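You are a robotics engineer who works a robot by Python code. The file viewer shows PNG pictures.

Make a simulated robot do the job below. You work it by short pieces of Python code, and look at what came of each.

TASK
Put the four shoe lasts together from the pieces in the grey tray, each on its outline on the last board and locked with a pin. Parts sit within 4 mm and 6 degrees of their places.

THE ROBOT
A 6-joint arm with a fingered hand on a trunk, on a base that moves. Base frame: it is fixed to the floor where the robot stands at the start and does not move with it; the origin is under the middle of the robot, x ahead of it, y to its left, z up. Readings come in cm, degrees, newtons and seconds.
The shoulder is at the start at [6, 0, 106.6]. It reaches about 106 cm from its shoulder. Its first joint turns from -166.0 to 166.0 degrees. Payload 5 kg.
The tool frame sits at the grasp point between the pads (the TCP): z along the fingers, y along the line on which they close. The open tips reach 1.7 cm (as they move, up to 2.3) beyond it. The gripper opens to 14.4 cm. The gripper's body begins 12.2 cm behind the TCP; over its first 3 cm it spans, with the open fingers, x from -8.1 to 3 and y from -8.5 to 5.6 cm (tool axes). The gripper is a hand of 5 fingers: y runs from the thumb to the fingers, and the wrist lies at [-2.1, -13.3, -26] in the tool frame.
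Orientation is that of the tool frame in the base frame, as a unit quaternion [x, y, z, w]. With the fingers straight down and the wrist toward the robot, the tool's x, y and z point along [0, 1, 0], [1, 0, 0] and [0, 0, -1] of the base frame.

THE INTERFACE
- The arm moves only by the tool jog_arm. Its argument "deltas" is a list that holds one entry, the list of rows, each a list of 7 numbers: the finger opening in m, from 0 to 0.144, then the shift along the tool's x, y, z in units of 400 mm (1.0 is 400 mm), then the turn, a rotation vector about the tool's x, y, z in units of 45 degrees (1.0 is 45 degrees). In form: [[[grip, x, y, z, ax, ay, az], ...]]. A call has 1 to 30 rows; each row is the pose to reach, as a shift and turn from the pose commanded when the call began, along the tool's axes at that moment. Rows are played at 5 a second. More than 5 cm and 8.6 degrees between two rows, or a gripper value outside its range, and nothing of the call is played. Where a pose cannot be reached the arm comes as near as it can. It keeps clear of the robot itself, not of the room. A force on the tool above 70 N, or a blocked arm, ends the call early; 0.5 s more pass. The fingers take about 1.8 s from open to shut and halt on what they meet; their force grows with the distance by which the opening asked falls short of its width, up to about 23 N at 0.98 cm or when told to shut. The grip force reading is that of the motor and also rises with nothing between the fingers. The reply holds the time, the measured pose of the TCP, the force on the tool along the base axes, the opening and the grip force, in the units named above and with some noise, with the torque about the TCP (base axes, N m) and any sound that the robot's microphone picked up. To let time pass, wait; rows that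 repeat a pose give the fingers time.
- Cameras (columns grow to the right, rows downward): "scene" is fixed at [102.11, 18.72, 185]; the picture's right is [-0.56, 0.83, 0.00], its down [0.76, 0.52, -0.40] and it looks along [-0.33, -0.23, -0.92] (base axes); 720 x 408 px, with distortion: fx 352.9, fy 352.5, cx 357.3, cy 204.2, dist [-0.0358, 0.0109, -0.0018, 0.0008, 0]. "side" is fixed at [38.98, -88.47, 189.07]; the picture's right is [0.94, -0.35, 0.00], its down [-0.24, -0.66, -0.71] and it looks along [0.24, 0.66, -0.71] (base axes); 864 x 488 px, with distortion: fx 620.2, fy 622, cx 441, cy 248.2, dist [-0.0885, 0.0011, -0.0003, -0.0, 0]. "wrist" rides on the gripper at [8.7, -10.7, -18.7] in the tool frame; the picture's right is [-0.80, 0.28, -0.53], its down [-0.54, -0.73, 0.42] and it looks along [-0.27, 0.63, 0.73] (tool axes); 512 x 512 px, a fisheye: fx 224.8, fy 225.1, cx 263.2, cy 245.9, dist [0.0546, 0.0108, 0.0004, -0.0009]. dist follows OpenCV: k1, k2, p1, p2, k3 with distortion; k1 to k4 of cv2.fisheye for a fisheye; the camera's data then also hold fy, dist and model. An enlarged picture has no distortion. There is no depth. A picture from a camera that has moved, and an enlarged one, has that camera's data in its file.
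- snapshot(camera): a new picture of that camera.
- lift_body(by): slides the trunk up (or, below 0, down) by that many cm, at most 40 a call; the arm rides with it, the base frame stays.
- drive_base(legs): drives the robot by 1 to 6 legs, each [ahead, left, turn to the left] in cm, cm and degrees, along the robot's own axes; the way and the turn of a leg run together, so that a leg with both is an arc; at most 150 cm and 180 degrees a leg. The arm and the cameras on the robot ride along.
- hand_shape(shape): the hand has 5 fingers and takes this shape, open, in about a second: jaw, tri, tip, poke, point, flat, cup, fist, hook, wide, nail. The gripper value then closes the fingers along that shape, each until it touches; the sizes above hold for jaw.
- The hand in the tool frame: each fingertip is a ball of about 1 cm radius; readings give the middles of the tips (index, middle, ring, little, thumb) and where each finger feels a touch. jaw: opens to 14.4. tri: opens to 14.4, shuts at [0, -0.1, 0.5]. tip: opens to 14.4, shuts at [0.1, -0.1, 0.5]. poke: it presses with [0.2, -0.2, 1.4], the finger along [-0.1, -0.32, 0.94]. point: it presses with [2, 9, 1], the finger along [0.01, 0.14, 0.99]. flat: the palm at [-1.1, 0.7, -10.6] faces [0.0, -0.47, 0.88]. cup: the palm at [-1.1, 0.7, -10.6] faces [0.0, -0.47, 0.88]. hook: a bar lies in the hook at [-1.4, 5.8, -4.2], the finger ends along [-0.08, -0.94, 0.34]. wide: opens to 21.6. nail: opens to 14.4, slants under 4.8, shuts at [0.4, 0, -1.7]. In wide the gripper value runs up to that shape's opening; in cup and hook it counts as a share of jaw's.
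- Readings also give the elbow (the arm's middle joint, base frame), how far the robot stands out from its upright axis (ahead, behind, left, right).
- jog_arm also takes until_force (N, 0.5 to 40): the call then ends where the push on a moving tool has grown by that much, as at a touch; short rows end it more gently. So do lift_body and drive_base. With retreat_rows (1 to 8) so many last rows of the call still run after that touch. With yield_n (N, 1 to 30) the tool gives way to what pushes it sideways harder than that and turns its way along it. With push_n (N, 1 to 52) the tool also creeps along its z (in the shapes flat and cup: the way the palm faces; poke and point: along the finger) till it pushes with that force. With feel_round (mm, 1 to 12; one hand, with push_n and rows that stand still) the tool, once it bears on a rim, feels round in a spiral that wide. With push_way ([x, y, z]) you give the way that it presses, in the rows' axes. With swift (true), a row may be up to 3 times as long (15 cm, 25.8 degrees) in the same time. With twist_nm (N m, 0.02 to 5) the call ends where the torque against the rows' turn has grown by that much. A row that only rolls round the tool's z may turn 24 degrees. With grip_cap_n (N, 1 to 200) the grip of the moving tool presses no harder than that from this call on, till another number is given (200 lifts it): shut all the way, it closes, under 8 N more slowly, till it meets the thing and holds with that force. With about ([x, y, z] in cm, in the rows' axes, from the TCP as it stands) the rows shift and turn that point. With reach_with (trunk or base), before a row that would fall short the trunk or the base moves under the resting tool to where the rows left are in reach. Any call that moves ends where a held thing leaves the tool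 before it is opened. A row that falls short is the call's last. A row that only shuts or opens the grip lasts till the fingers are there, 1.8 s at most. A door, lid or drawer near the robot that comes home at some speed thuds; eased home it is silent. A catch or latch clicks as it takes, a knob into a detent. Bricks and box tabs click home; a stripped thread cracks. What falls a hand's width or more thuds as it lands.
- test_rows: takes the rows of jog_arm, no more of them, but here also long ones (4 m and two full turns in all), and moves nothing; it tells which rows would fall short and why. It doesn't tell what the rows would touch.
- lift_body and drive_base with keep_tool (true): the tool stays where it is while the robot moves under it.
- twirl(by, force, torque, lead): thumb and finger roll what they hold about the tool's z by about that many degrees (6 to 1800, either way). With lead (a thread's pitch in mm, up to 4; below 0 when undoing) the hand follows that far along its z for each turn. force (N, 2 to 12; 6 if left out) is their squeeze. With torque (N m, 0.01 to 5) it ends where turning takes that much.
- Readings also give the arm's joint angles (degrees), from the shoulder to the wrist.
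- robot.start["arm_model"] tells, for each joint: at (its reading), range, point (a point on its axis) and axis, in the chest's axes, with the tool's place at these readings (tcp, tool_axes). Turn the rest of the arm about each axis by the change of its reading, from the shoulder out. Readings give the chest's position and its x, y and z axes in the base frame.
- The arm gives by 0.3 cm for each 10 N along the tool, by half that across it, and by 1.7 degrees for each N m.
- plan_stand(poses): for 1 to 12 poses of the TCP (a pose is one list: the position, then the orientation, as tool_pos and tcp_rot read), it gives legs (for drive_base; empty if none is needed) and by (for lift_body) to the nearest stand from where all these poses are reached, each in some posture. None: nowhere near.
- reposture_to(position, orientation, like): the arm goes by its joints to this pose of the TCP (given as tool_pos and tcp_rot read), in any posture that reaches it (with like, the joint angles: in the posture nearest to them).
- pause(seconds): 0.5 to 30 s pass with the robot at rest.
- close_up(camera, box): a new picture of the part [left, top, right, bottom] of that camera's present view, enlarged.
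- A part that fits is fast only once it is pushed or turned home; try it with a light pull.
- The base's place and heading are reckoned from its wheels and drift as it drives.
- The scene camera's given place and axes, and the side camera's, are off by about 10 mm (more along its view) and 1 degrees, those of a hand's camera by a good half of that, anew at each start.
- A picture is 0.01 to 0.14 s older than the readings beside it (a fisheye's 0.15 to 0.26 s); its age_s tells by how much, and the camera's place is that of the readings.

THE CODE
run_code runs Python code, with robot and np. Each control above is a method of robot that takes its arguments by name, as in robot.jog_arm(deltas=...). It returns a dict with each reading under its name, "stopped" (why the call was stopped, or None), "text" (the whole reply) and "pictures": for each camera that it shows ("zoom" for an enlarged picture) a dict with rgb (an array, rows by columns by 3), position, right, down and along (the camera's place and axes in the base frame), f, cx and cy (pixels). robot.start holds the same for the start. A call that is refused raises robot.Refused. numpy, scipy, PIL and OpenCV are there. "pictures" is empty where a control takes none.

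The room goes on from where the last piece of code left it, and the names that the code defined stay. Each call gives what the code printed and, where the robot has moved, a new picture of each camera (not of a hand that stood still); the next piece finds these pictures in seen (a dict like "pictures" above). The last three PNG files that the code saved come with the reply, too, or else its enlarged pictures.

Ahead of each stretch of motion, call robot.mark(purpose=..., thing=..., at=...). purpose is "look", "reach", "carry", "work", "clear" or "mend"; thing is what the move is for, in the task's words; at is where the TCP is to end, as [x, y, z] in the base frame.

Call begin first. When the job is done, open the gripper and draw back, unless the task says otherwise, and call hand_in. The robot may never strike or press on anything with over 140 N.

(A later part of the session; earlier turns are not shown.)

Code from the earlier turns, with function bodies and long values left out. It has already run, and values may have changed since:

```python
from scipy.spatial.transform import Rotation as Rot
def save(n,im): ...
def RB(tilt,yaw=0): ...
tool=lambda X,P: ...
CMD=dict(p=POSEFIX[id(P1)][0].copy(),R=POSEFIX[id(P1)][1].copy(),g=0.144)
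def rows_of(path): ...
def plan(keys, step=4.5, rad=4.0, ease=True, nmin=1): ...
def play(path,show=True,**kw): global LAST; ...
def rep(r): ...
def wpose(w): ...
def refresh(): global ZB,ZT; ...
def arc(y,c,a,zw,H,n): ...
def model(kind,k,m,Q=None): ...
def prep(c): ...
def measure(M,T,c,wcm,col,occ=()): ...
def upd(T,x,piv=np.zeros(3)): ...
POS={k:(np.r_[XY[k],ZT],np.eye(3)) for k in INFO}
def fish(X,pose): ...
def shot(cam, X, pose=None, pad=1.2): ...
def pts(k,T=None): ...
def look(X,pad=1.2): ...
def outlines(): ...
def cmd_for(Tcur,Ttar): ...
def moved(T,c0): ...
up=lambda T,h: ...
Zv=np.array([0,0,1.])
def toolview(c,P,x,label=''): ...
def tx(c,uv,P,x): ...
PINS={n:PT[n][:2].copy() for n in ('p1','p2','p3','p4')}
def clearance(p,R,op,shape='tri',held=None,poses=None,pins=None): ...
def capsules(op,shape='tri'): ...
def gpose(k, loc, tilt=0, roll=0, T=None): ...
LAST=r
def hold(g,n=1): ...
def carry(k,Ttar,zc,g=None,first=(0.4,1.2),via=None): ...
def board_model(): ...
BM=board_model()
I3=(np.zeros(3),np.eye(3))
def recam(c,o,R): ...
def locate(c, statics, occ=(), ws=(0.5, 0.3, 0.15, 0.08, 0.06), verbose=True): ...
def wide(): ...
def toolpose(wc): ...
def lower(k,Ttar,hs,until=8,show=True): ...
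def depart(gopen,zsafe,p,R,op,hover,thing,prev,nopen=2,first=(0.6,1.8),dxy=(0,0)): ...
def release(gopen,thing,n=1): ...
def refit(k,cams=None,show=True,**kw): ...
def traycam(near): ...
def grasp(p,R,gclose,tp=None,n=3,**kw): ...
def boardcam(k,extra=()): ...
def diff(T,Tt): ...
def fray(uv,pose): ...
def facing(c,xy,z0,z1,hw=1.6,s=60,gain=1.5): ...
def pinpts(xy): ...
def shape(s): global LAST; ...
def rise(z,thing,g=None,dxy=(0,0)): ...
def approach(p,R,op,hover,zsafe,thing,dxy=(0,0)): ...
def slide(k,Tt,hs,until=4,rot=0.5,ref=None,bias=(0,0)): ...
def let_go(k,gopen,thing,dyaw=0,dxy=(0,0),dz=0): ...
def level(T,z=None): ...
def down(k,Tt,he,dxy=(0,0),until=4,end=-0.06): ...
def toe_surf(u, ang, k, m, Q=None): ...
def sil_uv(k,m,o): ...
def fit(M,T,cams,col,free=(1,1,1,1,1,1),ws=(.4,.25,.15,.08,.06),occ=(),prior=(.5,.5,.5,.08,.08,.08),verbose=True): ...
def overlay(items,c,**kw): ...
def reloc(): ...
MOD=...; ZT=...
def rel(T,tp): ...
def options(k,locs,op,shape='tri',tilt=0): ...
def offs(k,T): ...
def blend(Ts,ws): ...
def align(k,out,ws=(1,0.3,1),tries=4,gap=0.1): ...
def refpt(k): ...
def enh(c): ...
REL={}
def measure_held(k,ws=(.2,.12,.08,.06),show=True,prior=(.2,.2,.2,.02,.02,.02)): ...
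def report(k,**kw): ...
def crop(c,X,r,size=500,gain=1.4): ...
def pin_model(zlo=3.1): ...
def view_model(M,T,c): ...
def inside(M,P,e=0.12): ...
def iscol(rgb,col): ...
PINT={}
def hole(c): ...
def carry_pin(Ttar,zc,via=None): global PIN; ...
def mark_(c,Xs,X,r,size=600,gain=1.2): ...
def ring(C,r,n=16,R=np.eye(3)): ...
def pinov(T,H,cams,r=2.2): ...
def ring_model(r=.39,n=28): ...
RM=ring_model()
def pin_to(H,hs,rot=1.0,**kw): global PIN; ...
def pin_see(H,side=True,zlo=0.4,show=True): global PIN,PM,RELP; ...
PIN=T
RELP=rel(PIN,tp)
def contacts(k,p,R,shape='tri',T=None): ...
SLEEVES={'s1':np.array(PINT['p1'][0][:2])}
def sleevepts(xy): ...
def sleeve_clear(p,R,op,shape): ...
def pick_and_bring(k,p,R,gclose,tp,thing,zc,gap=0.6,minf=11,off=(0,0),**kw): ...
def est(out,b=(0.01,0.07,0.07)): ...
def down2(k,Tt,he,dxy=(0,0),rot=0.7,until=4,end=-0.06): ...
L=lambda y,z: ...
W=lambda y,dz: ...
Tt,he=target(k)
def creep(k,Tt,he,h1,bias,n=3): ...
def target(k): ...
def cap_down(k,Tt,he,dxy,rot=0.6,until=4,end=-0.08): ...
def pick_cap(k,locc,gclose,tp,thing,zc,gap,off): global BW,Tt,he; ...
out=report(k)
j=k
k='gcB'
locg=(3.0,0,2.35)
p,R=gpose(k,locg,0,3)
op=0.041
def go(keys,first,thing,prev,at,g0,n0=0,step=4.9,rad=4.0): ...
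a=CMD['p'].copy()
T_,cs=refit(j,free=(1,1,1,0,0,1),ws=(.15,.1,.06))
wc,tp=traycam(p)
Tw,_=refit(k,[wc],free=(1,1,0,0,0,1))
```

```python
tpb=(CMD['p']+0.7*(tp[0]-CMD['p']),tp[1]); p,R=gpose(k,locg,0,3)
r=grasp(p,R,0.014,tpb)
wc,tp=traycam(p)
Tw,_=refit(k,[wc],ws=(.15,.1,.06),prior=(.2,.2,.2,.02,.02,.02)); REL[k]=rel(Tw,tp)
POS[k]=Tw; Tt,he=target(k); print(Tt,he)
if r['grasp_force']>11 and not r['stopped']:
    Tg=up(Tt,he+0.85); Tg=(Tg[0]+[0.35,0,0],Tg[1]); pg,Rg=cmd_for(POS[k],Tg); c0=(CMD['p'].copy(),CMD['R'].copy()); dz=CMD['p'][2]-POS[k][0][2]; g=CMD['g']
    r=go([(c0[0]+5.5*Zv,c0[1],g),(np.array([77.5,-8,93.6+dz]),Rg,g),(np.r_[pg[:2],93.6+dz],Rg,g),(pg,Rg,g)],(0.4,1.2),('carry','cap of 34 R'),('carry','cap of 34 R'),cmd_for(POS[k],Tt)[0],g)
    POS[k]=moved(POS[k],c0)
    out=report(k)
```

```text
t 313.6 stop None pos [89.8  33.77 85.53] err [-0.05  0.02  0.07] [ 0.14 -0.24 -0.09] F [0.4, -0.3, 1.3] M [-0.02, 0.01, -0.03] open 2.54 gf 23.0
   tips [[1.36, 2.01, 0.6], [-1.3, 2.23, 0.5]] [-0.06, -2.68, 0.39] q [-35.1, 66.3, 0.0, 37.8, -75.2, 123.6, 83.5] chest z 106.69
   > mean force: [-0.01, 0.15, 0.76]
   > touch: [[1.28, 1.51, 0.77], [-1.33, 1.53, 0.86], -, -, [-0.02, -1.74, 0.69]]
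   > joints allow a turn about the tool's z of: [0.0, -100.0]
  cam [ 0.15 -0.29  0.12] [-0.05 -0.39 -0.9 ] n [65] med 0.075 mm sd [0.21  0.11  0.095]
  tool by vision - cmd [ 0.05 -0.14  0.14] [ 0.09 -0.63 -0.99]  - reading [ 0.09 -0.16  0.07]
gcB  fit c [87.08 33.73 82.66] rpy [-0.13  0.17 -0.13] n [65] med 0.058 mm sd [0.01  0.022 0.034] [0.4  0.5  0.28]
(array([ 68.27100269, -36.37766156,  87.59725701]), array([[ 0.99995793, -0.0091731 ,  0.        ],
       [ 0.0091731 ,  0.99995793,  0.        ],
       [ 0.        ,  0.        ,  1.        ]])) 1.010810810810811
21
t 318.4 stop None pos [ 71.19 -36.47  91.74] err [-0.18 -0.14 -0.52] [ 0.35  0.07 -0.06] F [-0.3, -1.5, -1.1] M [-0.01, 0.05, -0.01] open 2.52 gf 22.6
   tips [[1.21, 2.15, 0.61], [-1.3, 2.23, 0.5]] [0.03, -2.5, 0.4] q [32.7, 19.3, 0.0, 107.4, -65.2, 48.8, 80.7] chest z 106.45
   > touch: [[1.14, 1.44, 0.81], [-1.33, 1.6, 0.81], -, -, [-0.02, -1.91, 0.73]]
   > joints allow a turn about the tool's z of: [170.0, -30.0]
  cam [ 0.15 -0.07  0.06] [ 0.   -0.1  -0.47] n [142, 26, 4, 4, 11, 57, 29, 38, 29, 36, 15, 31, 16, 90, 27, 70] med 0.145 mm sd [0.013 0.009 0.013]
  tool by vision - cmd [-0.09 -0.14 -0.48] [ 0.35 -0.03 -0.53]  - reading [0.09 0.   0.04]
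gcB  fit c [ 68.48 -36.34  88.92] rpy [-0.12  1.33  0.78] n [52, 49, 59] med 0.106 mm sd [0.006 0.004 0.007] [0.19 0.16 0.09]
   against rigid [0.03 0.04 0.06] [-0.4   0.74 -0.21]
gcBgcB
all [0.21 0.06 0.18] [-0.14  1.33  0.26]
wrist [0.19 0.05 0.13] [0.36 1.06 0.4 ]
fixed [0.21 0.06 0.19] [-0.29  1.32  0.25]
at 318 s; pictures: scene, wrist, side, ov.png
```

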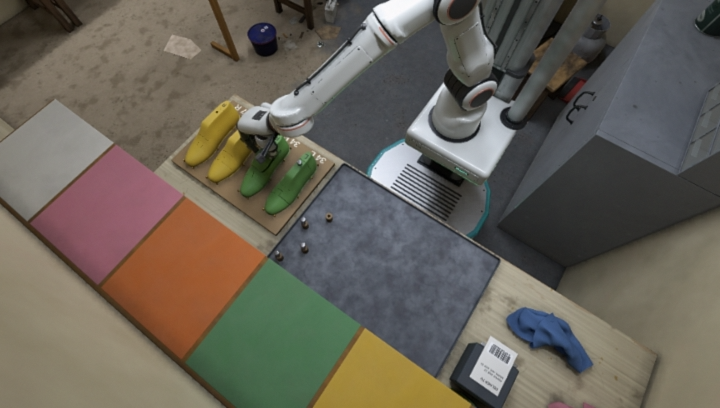

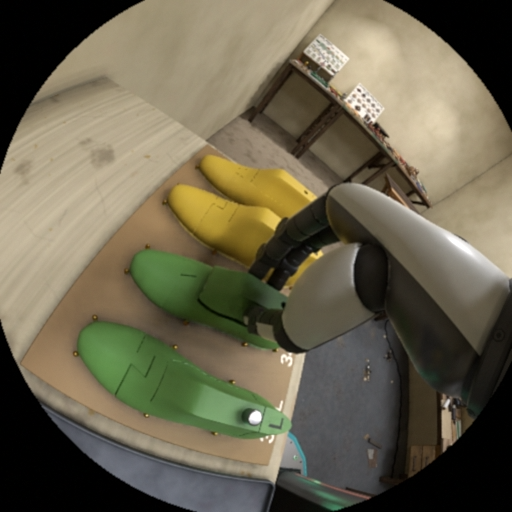

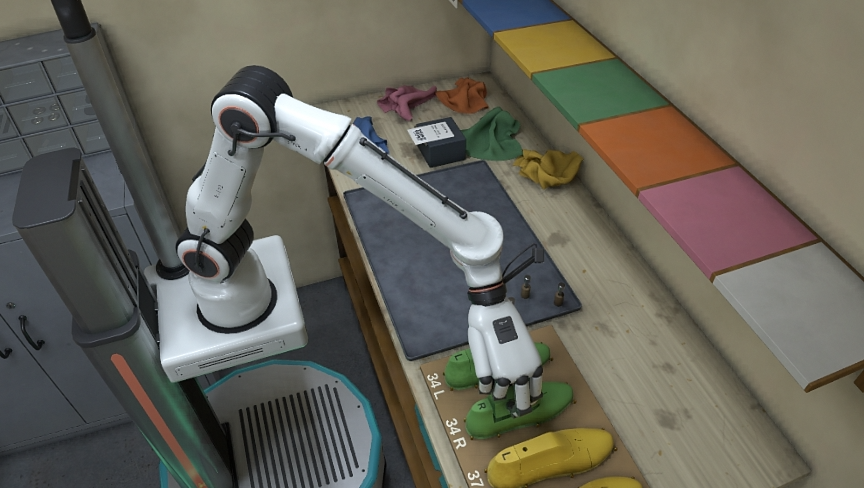

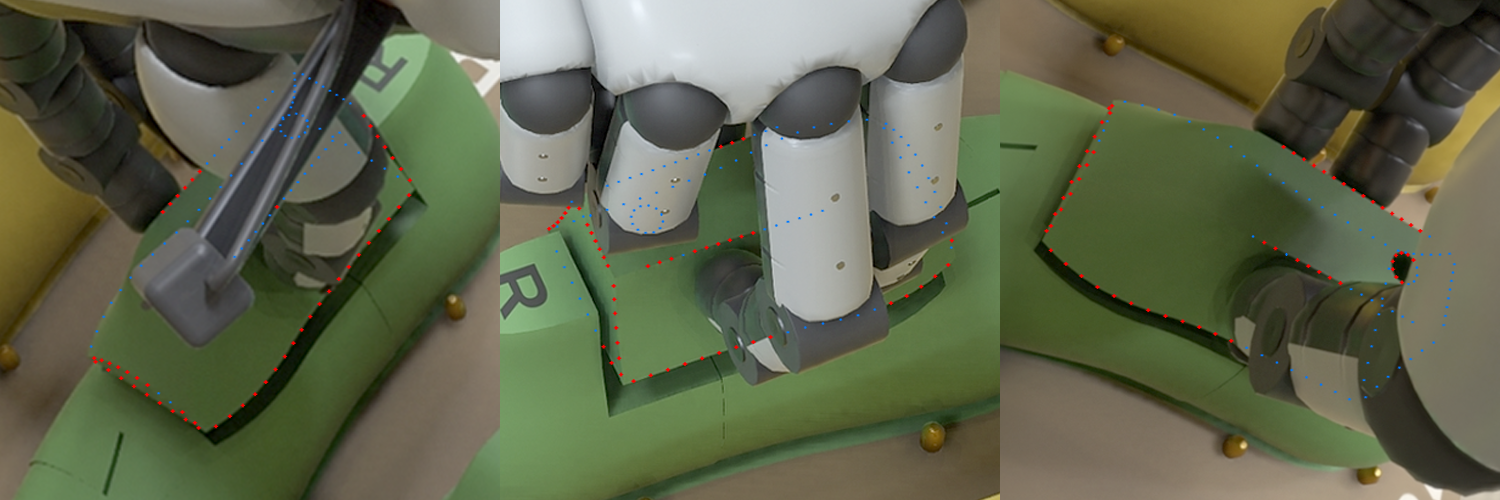

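```python
POS[k]=blend(out,(1,.3,1))
r=slide(k,Tt,[he+0.17,he+0.12,he+0.12],until=None,rot=0.85,ref=refpt(k),bias=(0.0,-0.04))
out=report(k); print(offs(k,blend(out,(1,.3,1))))
```

```text
t 319.9 stop None pos [ 70.92 -36.33  91.69] err [-0.18  0.09 -0.46] [ 0.35  0.13 -0.03] F [1.1, 0.6, -0.3] M [-0.03, 0.0, 0.02] open 2.52 gf 22.7
   tips [[1.21, 2.15, 0.61], [-1.3, 2.23, 0.5]] [0.03, -2.5, 0.4] q [33.1, 18.8, 0.0, 108.4, -65.0, 47.5, 82.2] chest z 106.45
   > touch: [[1.2, 1.54, 0.77], [-1.28, 1.52, 0.73], -, -, [-0.02, -1.83, 0.64]]
   > joints allow a turn about the tool's z of: [170.0, -30.0]
  cam [ 0.19 -0.18  0.04] [ 0.16 -0.04 -0.21] n [141, 28, 4, 2, 15, 61, 28, 37, 27, 37, 15, 31, 16, 95, 27, 69] med 0.157 mm sd [0.013 0.008 0.013]
  tool by vision - cmd [-0.03 -0.   -0.46] [ 0.51  0.09 -0.24]  - reading [ 0.16 -0.1  -0.  ]
gcB  fit c [ 68.32 -36.27  88.77] rpy [0.34 0.33 0.78] n [49, 41, 57] med 0.118 mm sd [0.006 0.005 0.008] [0.24 0.18 0.1 ]
   against rigid [-0.01  0.01 -0.02] [ 0.21 -0.02 -0.06]
gcBgcB
all [0.05 0.13 0.13] [0.33 0.34 0.25]
wrist [0.03 0.1  0.08] [0.62 0.66 0.08]
fixed [0.05 0.13 0.11] [-0.    0.2   0.28]
[0.045458   0.12609406 0.11413228]
at 320 s; pictures: scene, wrist, side, ov.png
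```

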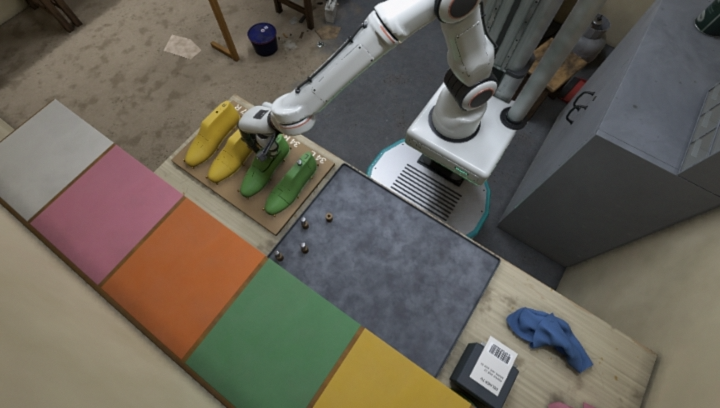

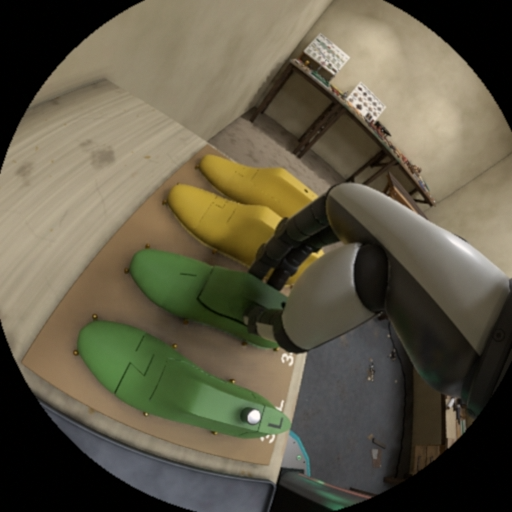

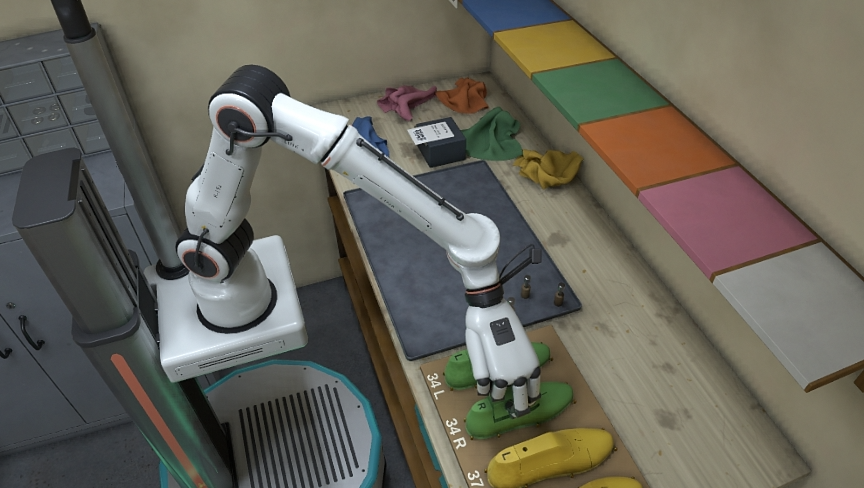

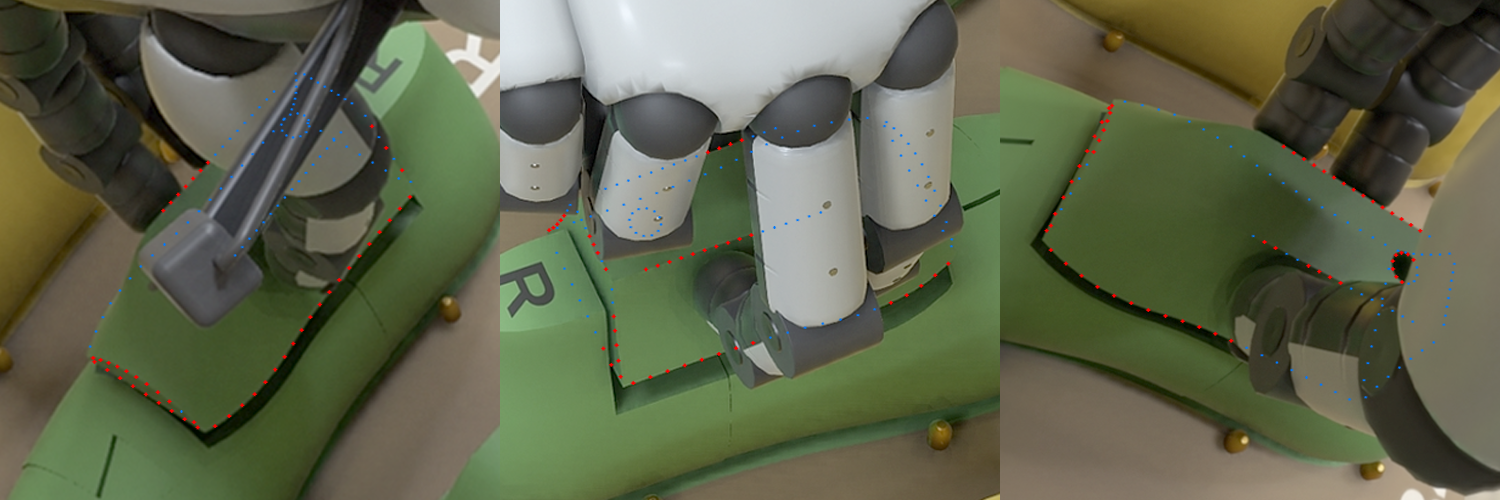

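```python
POS[k]=blend(out,(1,.3,1))
r=cap_down(k,Tt,he,(-0.03,-0.165),rot=0.3,end=-0.14)
out=report(k); print(diff(blend(out,(1,.3,1)),Tt))
```

```text
t 322.1 stop stopped in row 8: the force on the tool changed by as much as was asked; the commanded pose now lies on the row's line, as far along as the tool got pos [ 70.8  -36.53  90.52] err [-0.18  0.09 -0.46] [ 0.19 -0.01 -0.07] F [-1.0, -1.1, 0.0] M [-0.02, -0.01, -0.01] open 2.52 gf 23.0
   tips [[1.21, 2.15, 0.61], [-1.36, 2.14, 0.49]] [0.03, -2.5, 0.4] q [33.1, 19.7, 0.0, 109.1, -66.8, 46.3, 85.2] chest z 106.44
   > touch: [[1.18, 1.53, 0.75], [-1.21, 1.48, 0.76], -, -, [0.0, -1.85, 0.68]]
   > joints allow a turn about the tool's z of: [170.0, -30.0]
   > stopped in row 8: the force on the tool changed by as much as was asked; the commanded pose now lies on the row's line, as far along as the tool got
  cam [0.28 0.04 0.06] [ 0.03 -0.02 -0.14] n [130, 25, 4, 2, 17, 59, 26, 38, 29, 37, 16, 30, 16, 93, 29, 70] med 0.149 mm sd [0.012 0.008 0.012]
  tool by vision - cmd [ 0.07  0.16 -0.41] [ 0.22 -0.03 -0.2 ]  - reading [0.26 0.07 0.05]
gcB  fit c [ 68.34 -36.33  87.61] rpy [-0.02 -0.11  0.4 ] n [29, 41, 43] med 0.106 mm sd [0.007 0.006 0.008] [0.26 0.21 0.12]
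   against rigid [ 0.03 -0.01 -0.03] [ 0.01 -0.23 -0.34]
gcBgcB
all [ 0.07  0.03 -0.98] [-0.02 -0.11 -0.13]
wrist [ 0.07  0.05 -0.96] [ 0.12  0.03 -0.22]
fixed [ 0.08  0.04 -1.  ] [-0.12 -0.34 -0.23]
(array([0.08, 0.06, 0.  ]), array([-0.04, -0.2 , -0.18]))
at 322 s; pictures: scene, wrist, side, ov.png
```

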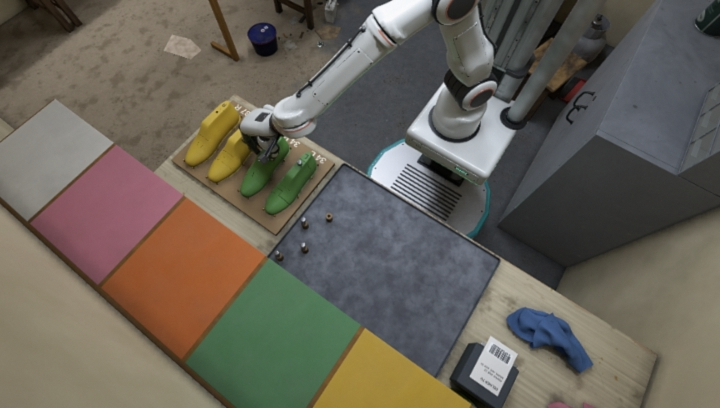

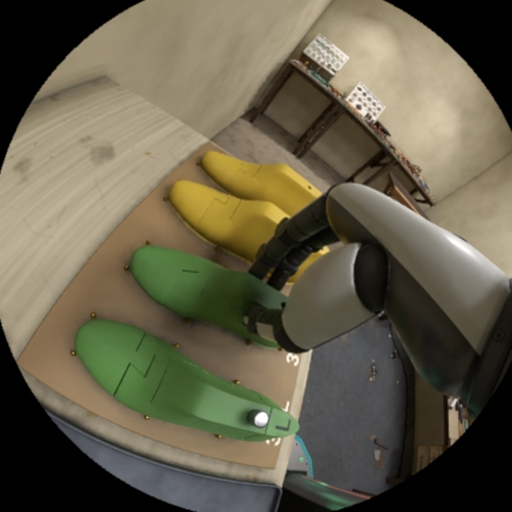

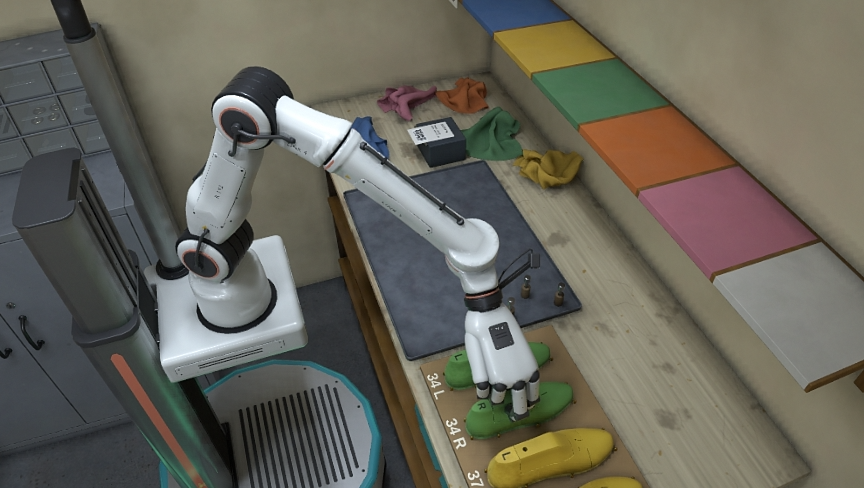

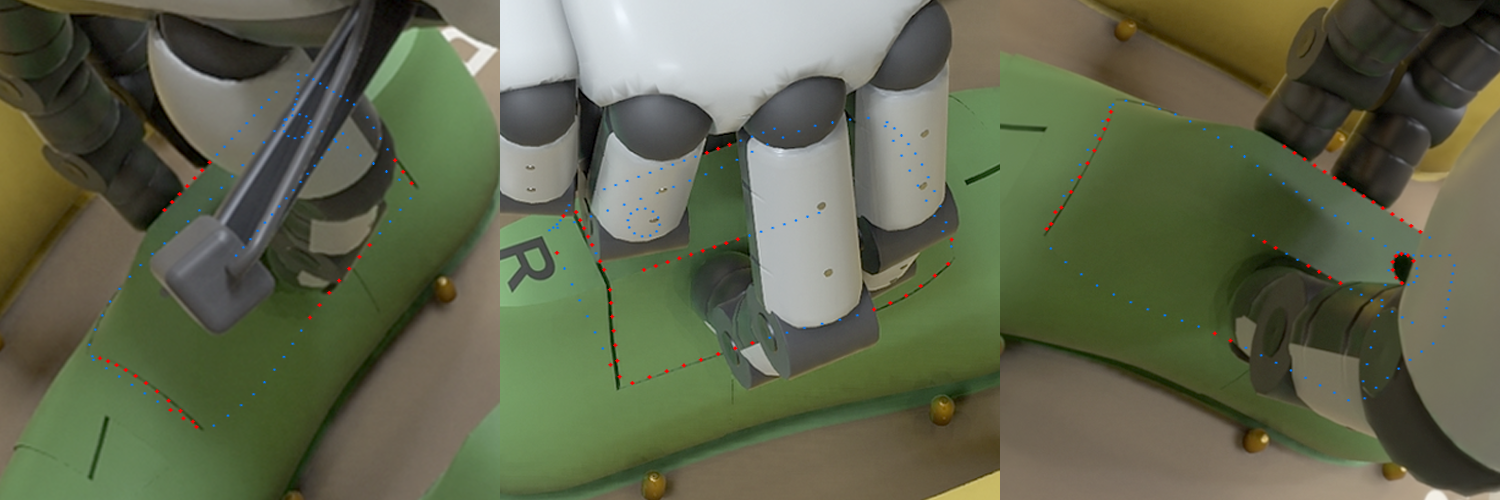

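```python
POS[k]=blend(out,(1,.3,1))
r=let_go(k,0.043,'cap of 34 R',dyaw=0.1,dxy=(-0.09,-0.07),dz=0)
POS[k]=Tt; j=k
r=rise(95.6,'cap of 34 R',g=0.043,dxy=(0.6,0.6))
r=shape('tip')
def pin_pose(n,tilt=0,h=6.23):
    R=RB(tilt); c=PINT[n][0]*[1,1,0]+[0,0,82.70+h-0.5]
    return c-R@[0.04,-0.04,0.5],R
n='p2'; p,R=pin_pose(n); print(p)
r=go([(np.r_[p[:2],95.0],R,0.026),(p+2.6*Zv,R,0.026)],(),('reach','pin for last 37 R'),None,p,0.026,step=3.6) if False else None
robot.mark(purpose='reach',thing='pin for last 37 R',at=p.tolist())
CMD['g']=0.026
r=play(plan([(np.r_[p[:2],95.0],R,0.026),(p+2.6*Zv,R,0.026)],step=4.2,rad=3))
T_,cs=refit(j,free=(1,1,1,0,0,1),ws=(.15,.1,.06)); print(diff(T_,POS[j])); POS[j]=T_
def pincam(n):
    w=wide(); PMs=pin_model(3.2)
    st=[(BM,I3,'b')]+[(MOD[j],POS[j],j[0]) for j in POS if -40<POS[j][0][1]<-20]
    wc=locate(w,st); tp=toolpose(wc)
    print('  tool by vision - cmd',(tp[0]-CMD['p']).round(2),np.degrees(Rot.from_matrix(tp[1]@CMD['R'].T).as_rotvec()).round(2),' - reading',(tp[0]-LAST['tool_pos']).round(2))
    for m in PINS:
        T=fit(PMs,PINT[m],[wc],'p',free=(1,1,0,0,0,0),ws=(.25,.15,.08,.06),verbose=False); print('   ',m,(T[0]-PINT[m][0]).round(2))
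    return wc,tp
wc,tp=pincam(n)
save('ov',np.hstack([mark_(wc,[(PINT[n][0]+view_model(pin_model(3.2),PINT[n],wc)['P'],(255,0,0))],p,4,size=600)]+[mark_(c,[],POS[j][0]+[3,0,1],7,size=600) for c in cs]))
```

```text
[ 81.36308755 -13.98454557  88.93      ]
t 328.0 stop None pos [ 81.41 -13.88  91.16] err [ 0.05  0.1  -0.37] [ 0.   -0.11  0.  ] F [-1.0, 0.4, -0.1] M [0.0, -0.05, -0.01] open 2.7 gf 0.1
   tips [[0.05, 2.04, 0.45], [-1.2, -0.54, -6.68]] [0.04, -2.34, 0.41] q [6.4, 23.0, 0.0, 102.0, -63.2, 69.2, 89.4] chest z 106.58
   > joints allow a turn about the tool's z of: [150.0, -50.0]
gcB  fit c [ 68.29 -36.38  87.59] rpy [0.  0.  0.8] n [82, 76] med 0.135 mm sd [0.006 0.004 0.007] [0.   0.   0.11]
(array([ 0.02, -0.01, -0.  ]), array([0.  , 0.  , 0.28]))
  cam [ 0.5  -0.47  0.49] [ 0.69 -0.04 -0.87] n [76, 0, 0, 6, 38, 10, 30, 3, 6] med 0.288 mm sd [0.045 0.03  0.071]
  tool by vision - cmd [ 0.4  -0.01 -0.01] [ 0.69 -0.16 -0.87]  - reading [ 0.35 -0.11  0.36]
    p2 [-0.   -0.14  0.  ]
    p3 [ 0.22 -0.16  0.  ]
    p4 [ 0.25 -0.27  0.  ]
at 328 s; pictures: scene, wrist, side, ov.png
```

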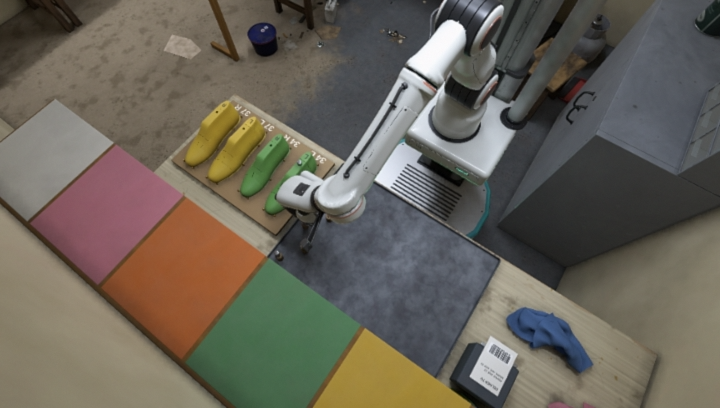

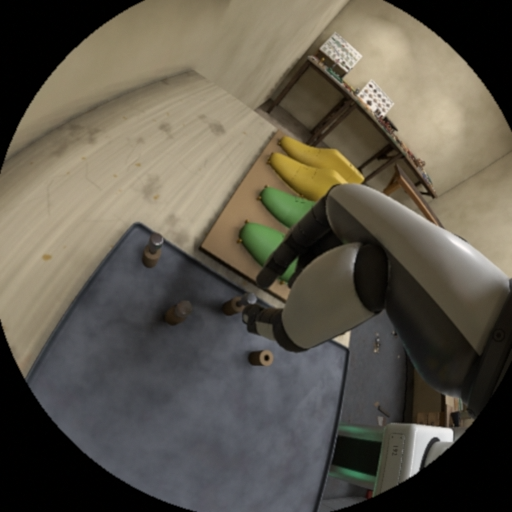

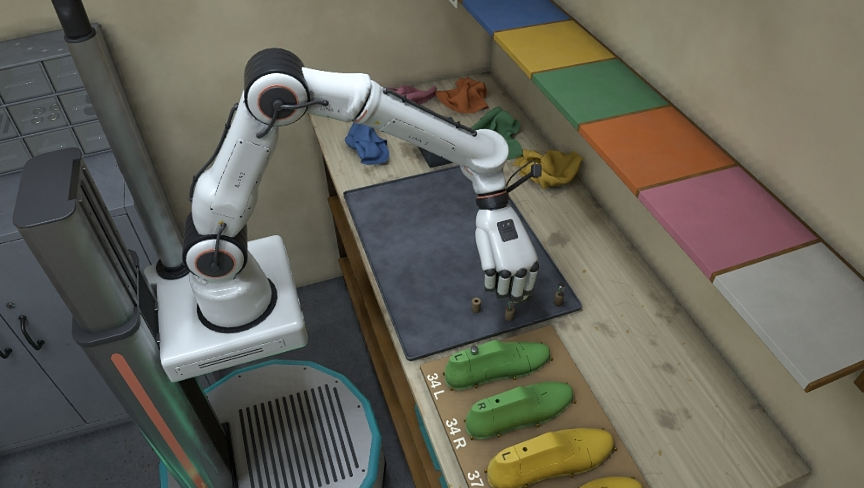

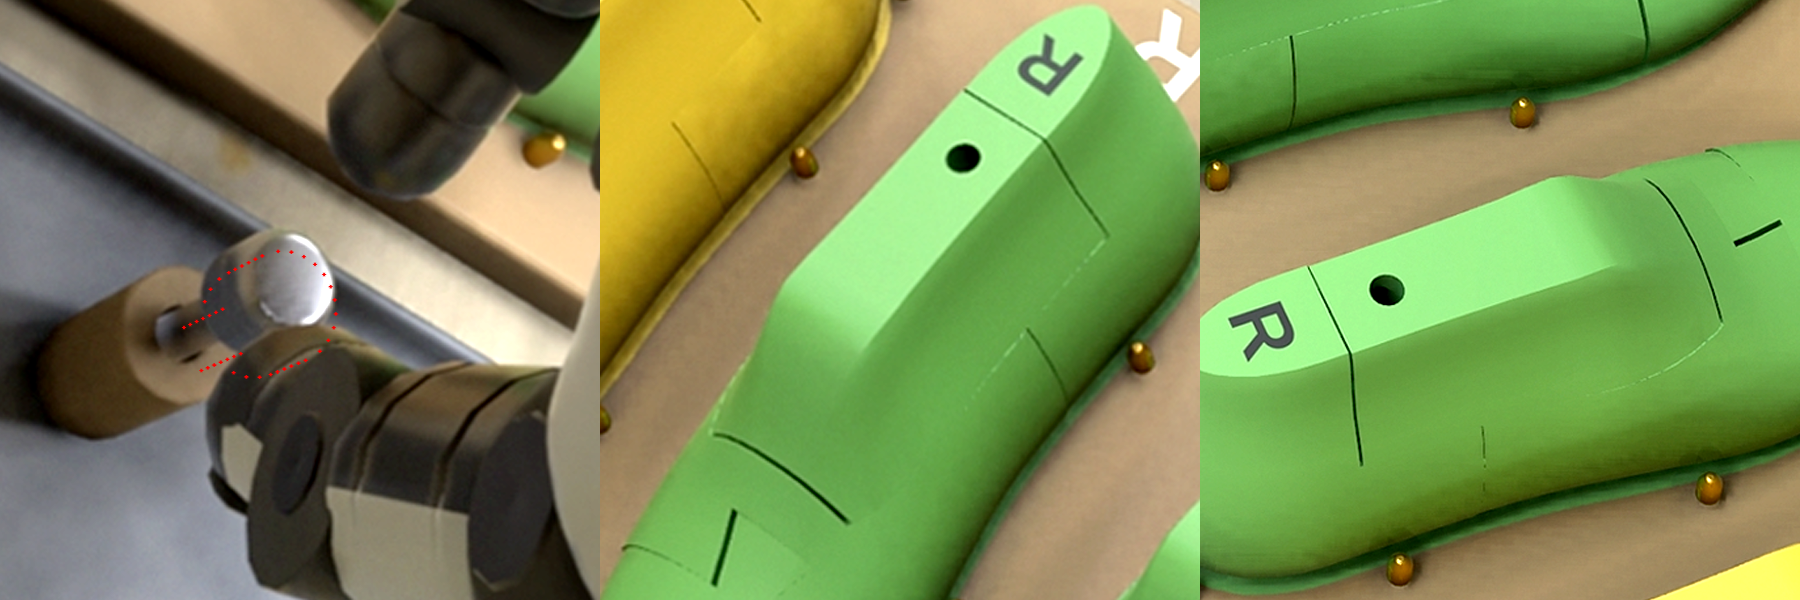

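```python
def pincam(n,extra=True,zlo=3.2):
    w=wide(); PMs=pin_model(zlo)
    st=[(view_model(PMs,PINT[m],w),PINT[m],'p') for m in PINS]
    for m,xy in SLEEVES.items(): st.append((RM,(np.r_[xy,ZT+3.0],np.eye(3)),'p'))
    wc=locate(w,st,ws=(.3,.2,.1,.06))
    if extra: wc=locate(wc,st+[(BM,I3,'b')]+[(MOD[j],POS[j],j[0]) for j in POS if -40<POS[j][0][1]<-20],ws=(.15,.1,.06))
    tp=toolpose(wc)
    print('  tool by vision - cmd',(tp[0]-CMD['p']).round(2),np.degrees(Rot.from_matrix(tp[1]@CMD['R'].T).as_rotvec()).round(2),' - reading',(tp[0]-LAST['tool_pos']).round(2))
    return wc,tp
wc,tp=pincam(n,False); wc,tp=pincam(n)
def pinshow(wc,X,r=9):
    L=[(PINT[m][0]+view_model(pin_model(3.2),PINT[m],wc)['P'],(255,0,0)) for m in PINS]+[(ring(np.r_[xy,ZT+3.0],.39),(255,255,0)) for xy in SLEEVES.values()]
    return mark_(wc,L,X,r,size=1000)
save('ov',pinshow(wc,np.array([85,-12,87.])))
```

```text
cam [0.08 0.11 0.09] [-0.13 -0.06 -0.06] n [28, 29, 35, 28] med 0.11 mm sd [0.047 0.093 0.044]
  tool by vision - cmd [ 0.14  0.18 -0.27] [-0.13 -0.17 -0.06]  - reading [0.09 0.08 0.1 ]
  cam [0.07 0.1  0.1 ] [-0.09 -0.09 -0.05] n [28, 29, 35, 28] med 0.115 mm sd [0.047 0.089 0.042]
  cam [-0.04  0.09 -0.02] [-0.21 -0.09  0.05] n [28, 29, 35, 28, 64, 0, 0, 6, 39, 11, 30, 2, 6] med 0.161 mm sd [0.031 0.01  0.022]
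  tool by vision - cmd [ 0.13  0.19 -0.26] [-0.3  -0.29  0.  ]  - reading [0.08 0.09 0.11]
at 328 s; pictures: ov.png
```

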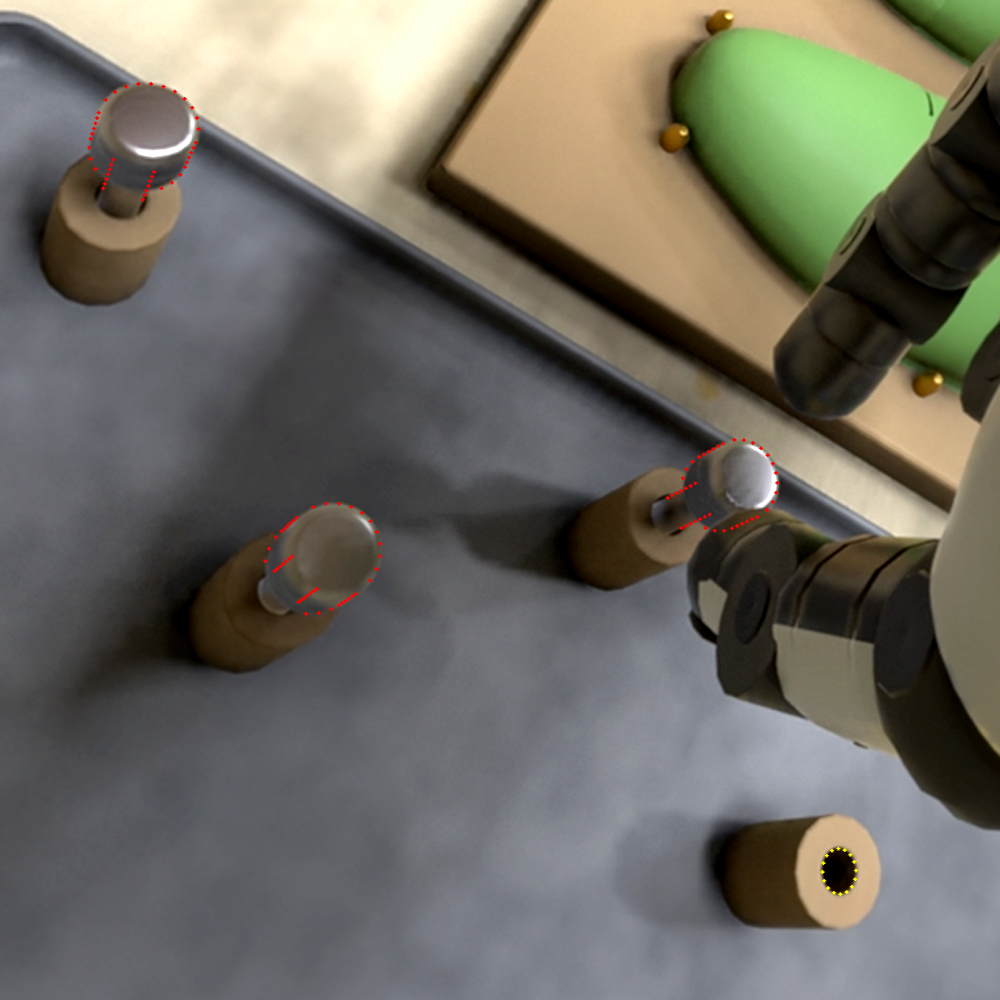

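```python
def pinch(n,tp,thing,tilt=0):
    global PIN,RELP
    p,R=pin_pose(n,tilt,h=6.13); CMD['p']=tp[0].copy()
    robot.mark(purpose='reach',thing=thing,at=p.tolist())
    r=play(plan([(p,R,CMD['g'])],step=1.6)+[(p,R,CMD['g'])]+[(p,R,0.0)]*3,grip_cap_n=15)
    wc,tp=pincam(n)
    PIN=(PINT[n][0].copy(),np.eye(3)); RELP=rel(PIN,tp); print(RELP[0].round(2))
    return r,wc,tp
r,wc,tp=pinch(n,tp,'pin for last 37 R')
save('ov',mark_(wc,[(PINT[n][0]+view_model(pin_model(3.2),PINT[n],wc)['P'],(255,0,0))],PINT[n][0]+4.5*Zv,4,size=700))
def find_hole(c,side=True):
    H=hole(c); cs=[shot('scene',[H],pad=2.5)]+([shot('side',[H],pad=2.5)] if side else [])
    Th=fit(RM,(H,np.eye(3)),cs,'p',free=(1,1,1 if side else 0,0,0,0),ws=(.15,.1,.06),prior=(.2,.2,.1,.05,.05,.05)); print(c,(Th[0]-H).round(2)); return Th[0]
HOLES={'37R':find_hole('ycA',False),'37L':find_hole('ycB'),'34R':find_hole('gcB')}
for a,h in (('37R','yhR'),('37L','yhL'),('34R','ghR')): print(a,HOLES[a].round(2),'against heel',(HOLES[a]-POS[h][0]).round(2))
```

```text
t 330.7 stop None pos [ 81.32 -14.07  88.8 ] err [-0.04 -0.09 -0.03] [ 0.   -0.11  0.  ] F [0.3, -0.8, -0.1] M [0.0, 0.03, -0.03] open 0.95 gf 14.9
   tips [[0.16, 1.5, 0.59], [-1.22, -0.56, -8.11]] [0.03, -1.64, 0.41] q [6.6, 24.9, 0.0, 103.2, -63.6, 66.3, 92.7] chest z 106.58
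   > mean force: [0.15, -0.08, -0.14]
   > touch: [[0.11, 0.74, 0.66], -, -, -, [0.04, -0.68, 0.46]]
   > joints allow a turn about the tool's z of: [150.0, -50.0]
  cam [ 0.02  0.06 -0.06] [-0.09 -0.12 -0.08] n [28, 29, 35, 28] med 0.111 mm sd [0.035 0.073 0.036]
  cam [-0.02  0.02 -0.01] [-0.06 -0.01  0.08] n [28, 29, 35, 28, 78, 0, 0, 0, 34, 6, 28, 0, 3] med 0.155 mm sd [0.016 0.01  0.016]
  tool by vision - cmd [ 0.01 -0.05 -0.09] [-0.15 -0.25 -0.01]  - reading [ 0.05  0.04 -0.06]
[ 0.01 -0.11  6.04]
  fit p [ 68.8  -58.43  91.44] rpy [0. 0. 0.] n [28] med 0.089 mm sd [0.01 0.01 0.  ] [0. 0. 0.]
ycA [-0.06 -0.01  0.  ]
  fit p [ 68.69 -47.01  91.46] rpy [0. 0. 0.] n [28, 28] med 0.096 mm sd [0.007 0.006 0.01 ] [0. 0. 0.]
ycB [-0.01 -0.01 -0.01]
  fit p [ 68.26 -36.38  90.79] rpy [0. 0. 0.] n [28, 28] med 0.068 mm sd [0.006 0.006 0.009] [0. 0. 0.]
gcB [-0.03  0.01  0.01]
37R [ 68.8  -58.43  91.44] against heel [-0.05 -0.04  7.86]
37L [ 68.69 -47.01  91.46] against heel [0.02 0.06 7.85]
34R [ 68.26 -36.38  90.79] against heel [ 0.   -0.    7.24]
at 331 s; pictures: scene, wrist, side, ov.png
```

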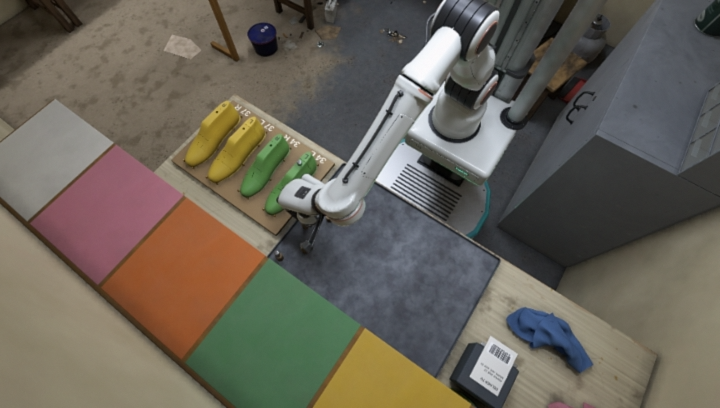

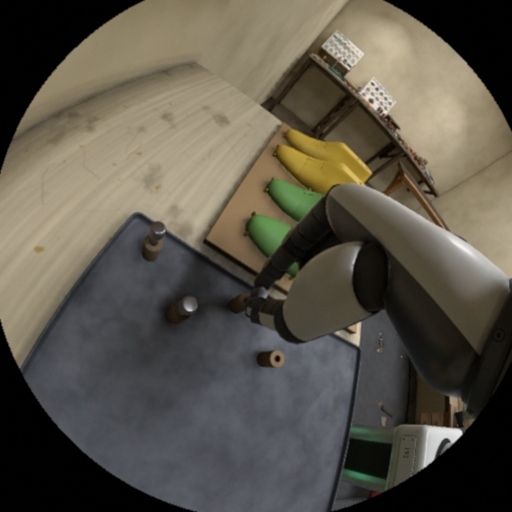

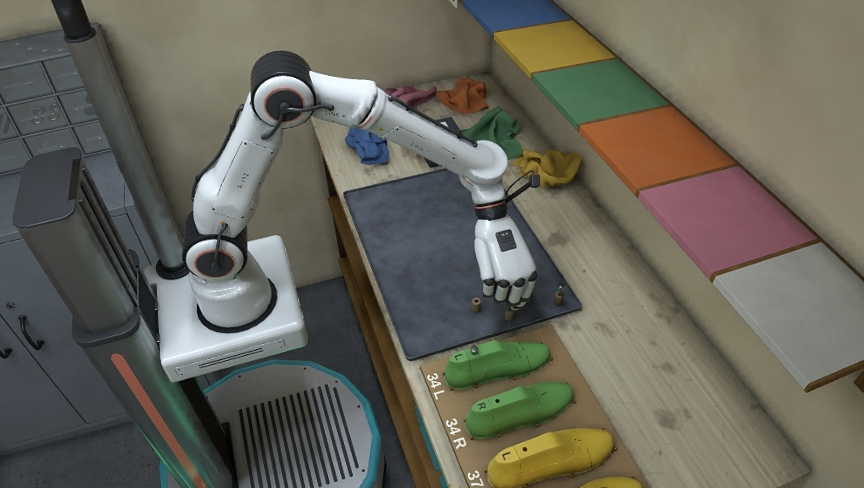

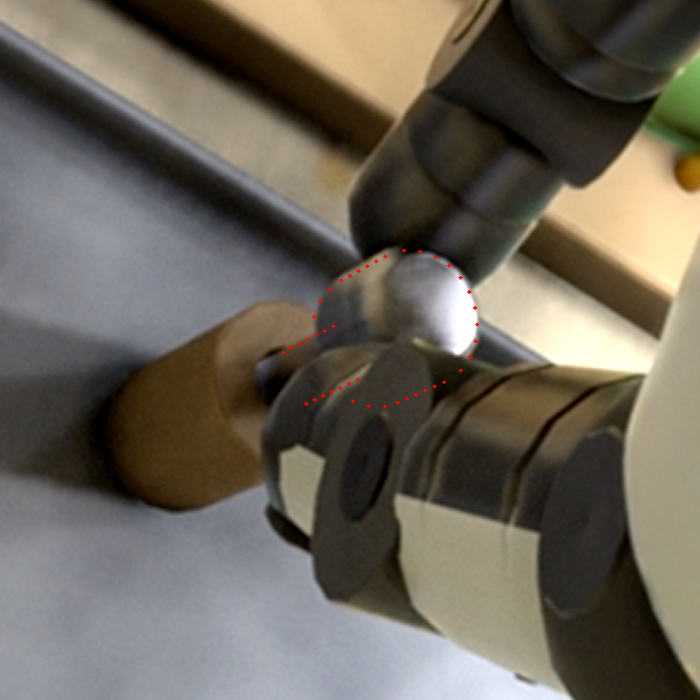

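```python
H=HOLES['37R']
robot.mark(purpose='carry',thing='pin for last 37 R',at=cmd_for(PIN,(H-4.78*Zv,np.eye(3)))[0].tolist())
r=carry_pin((H+[0,-0.05,1.05],np.eye(3)),93.5)
SLEEVES['s2']=PINS.pop('p2')
T,P0,wc,tp,cs=pin_see(H,side=False)
```

```text
18
t 334.8 stop None pos [ 68.62 -58.58  98.38] err [-0.14 -0.06 -0.25] [ 0.23 -0.11  0.  ] F [-0.1, -0.7, -0.7] M [0.0, 0.0, -0.02] open 0.95 gf 15.0
   tips [[0.16, 1.5, 0.59], [-1.11, -0.38, -8.26]] [-0.03, -1.5, 0.42] q [51.5, 36.8, 0.0, 69.8, -44.7, 54.9, 39.4] chest z 106.48
   > touch: [[0.05, 0.69, 0.64], -, -, -, [0.1, -0.76, 0.49]]
   > joints allow a turn about the tool's z of: [50.0, -90.0]
expected [ 68.8  -58.48  92.49]
  cam [ 0.19 -0.09  0.13] [0.37 0.   0.09] n [223, 0, 24, 30, 24, 0, 28, 55, 41, 0, 1, 42, 14, 0, 76, 86, 88] med 0.114 mm sd [0.013 0.012 0.007]
  tool by vision - cmd [ 0.06 -0.04 -0.18] [ 0.59 -0.11  0.09]  - reading [0.21 0.02 0.06]
  fit p [ 68.8  -58.41  92.4 ] rpy [0.77 1.41 0.1 ] n [56] med 0.079 mm sd [0.035 0.046 0.   ] [0.97 0.77 0.  ]
rigid [0.04 0.04 0.96] fit tip [-0.    0.03  0.96] top [ 0.12 -0.04  5.71]
at 335 s; pictures: scene, wrist, side, ov.png
```

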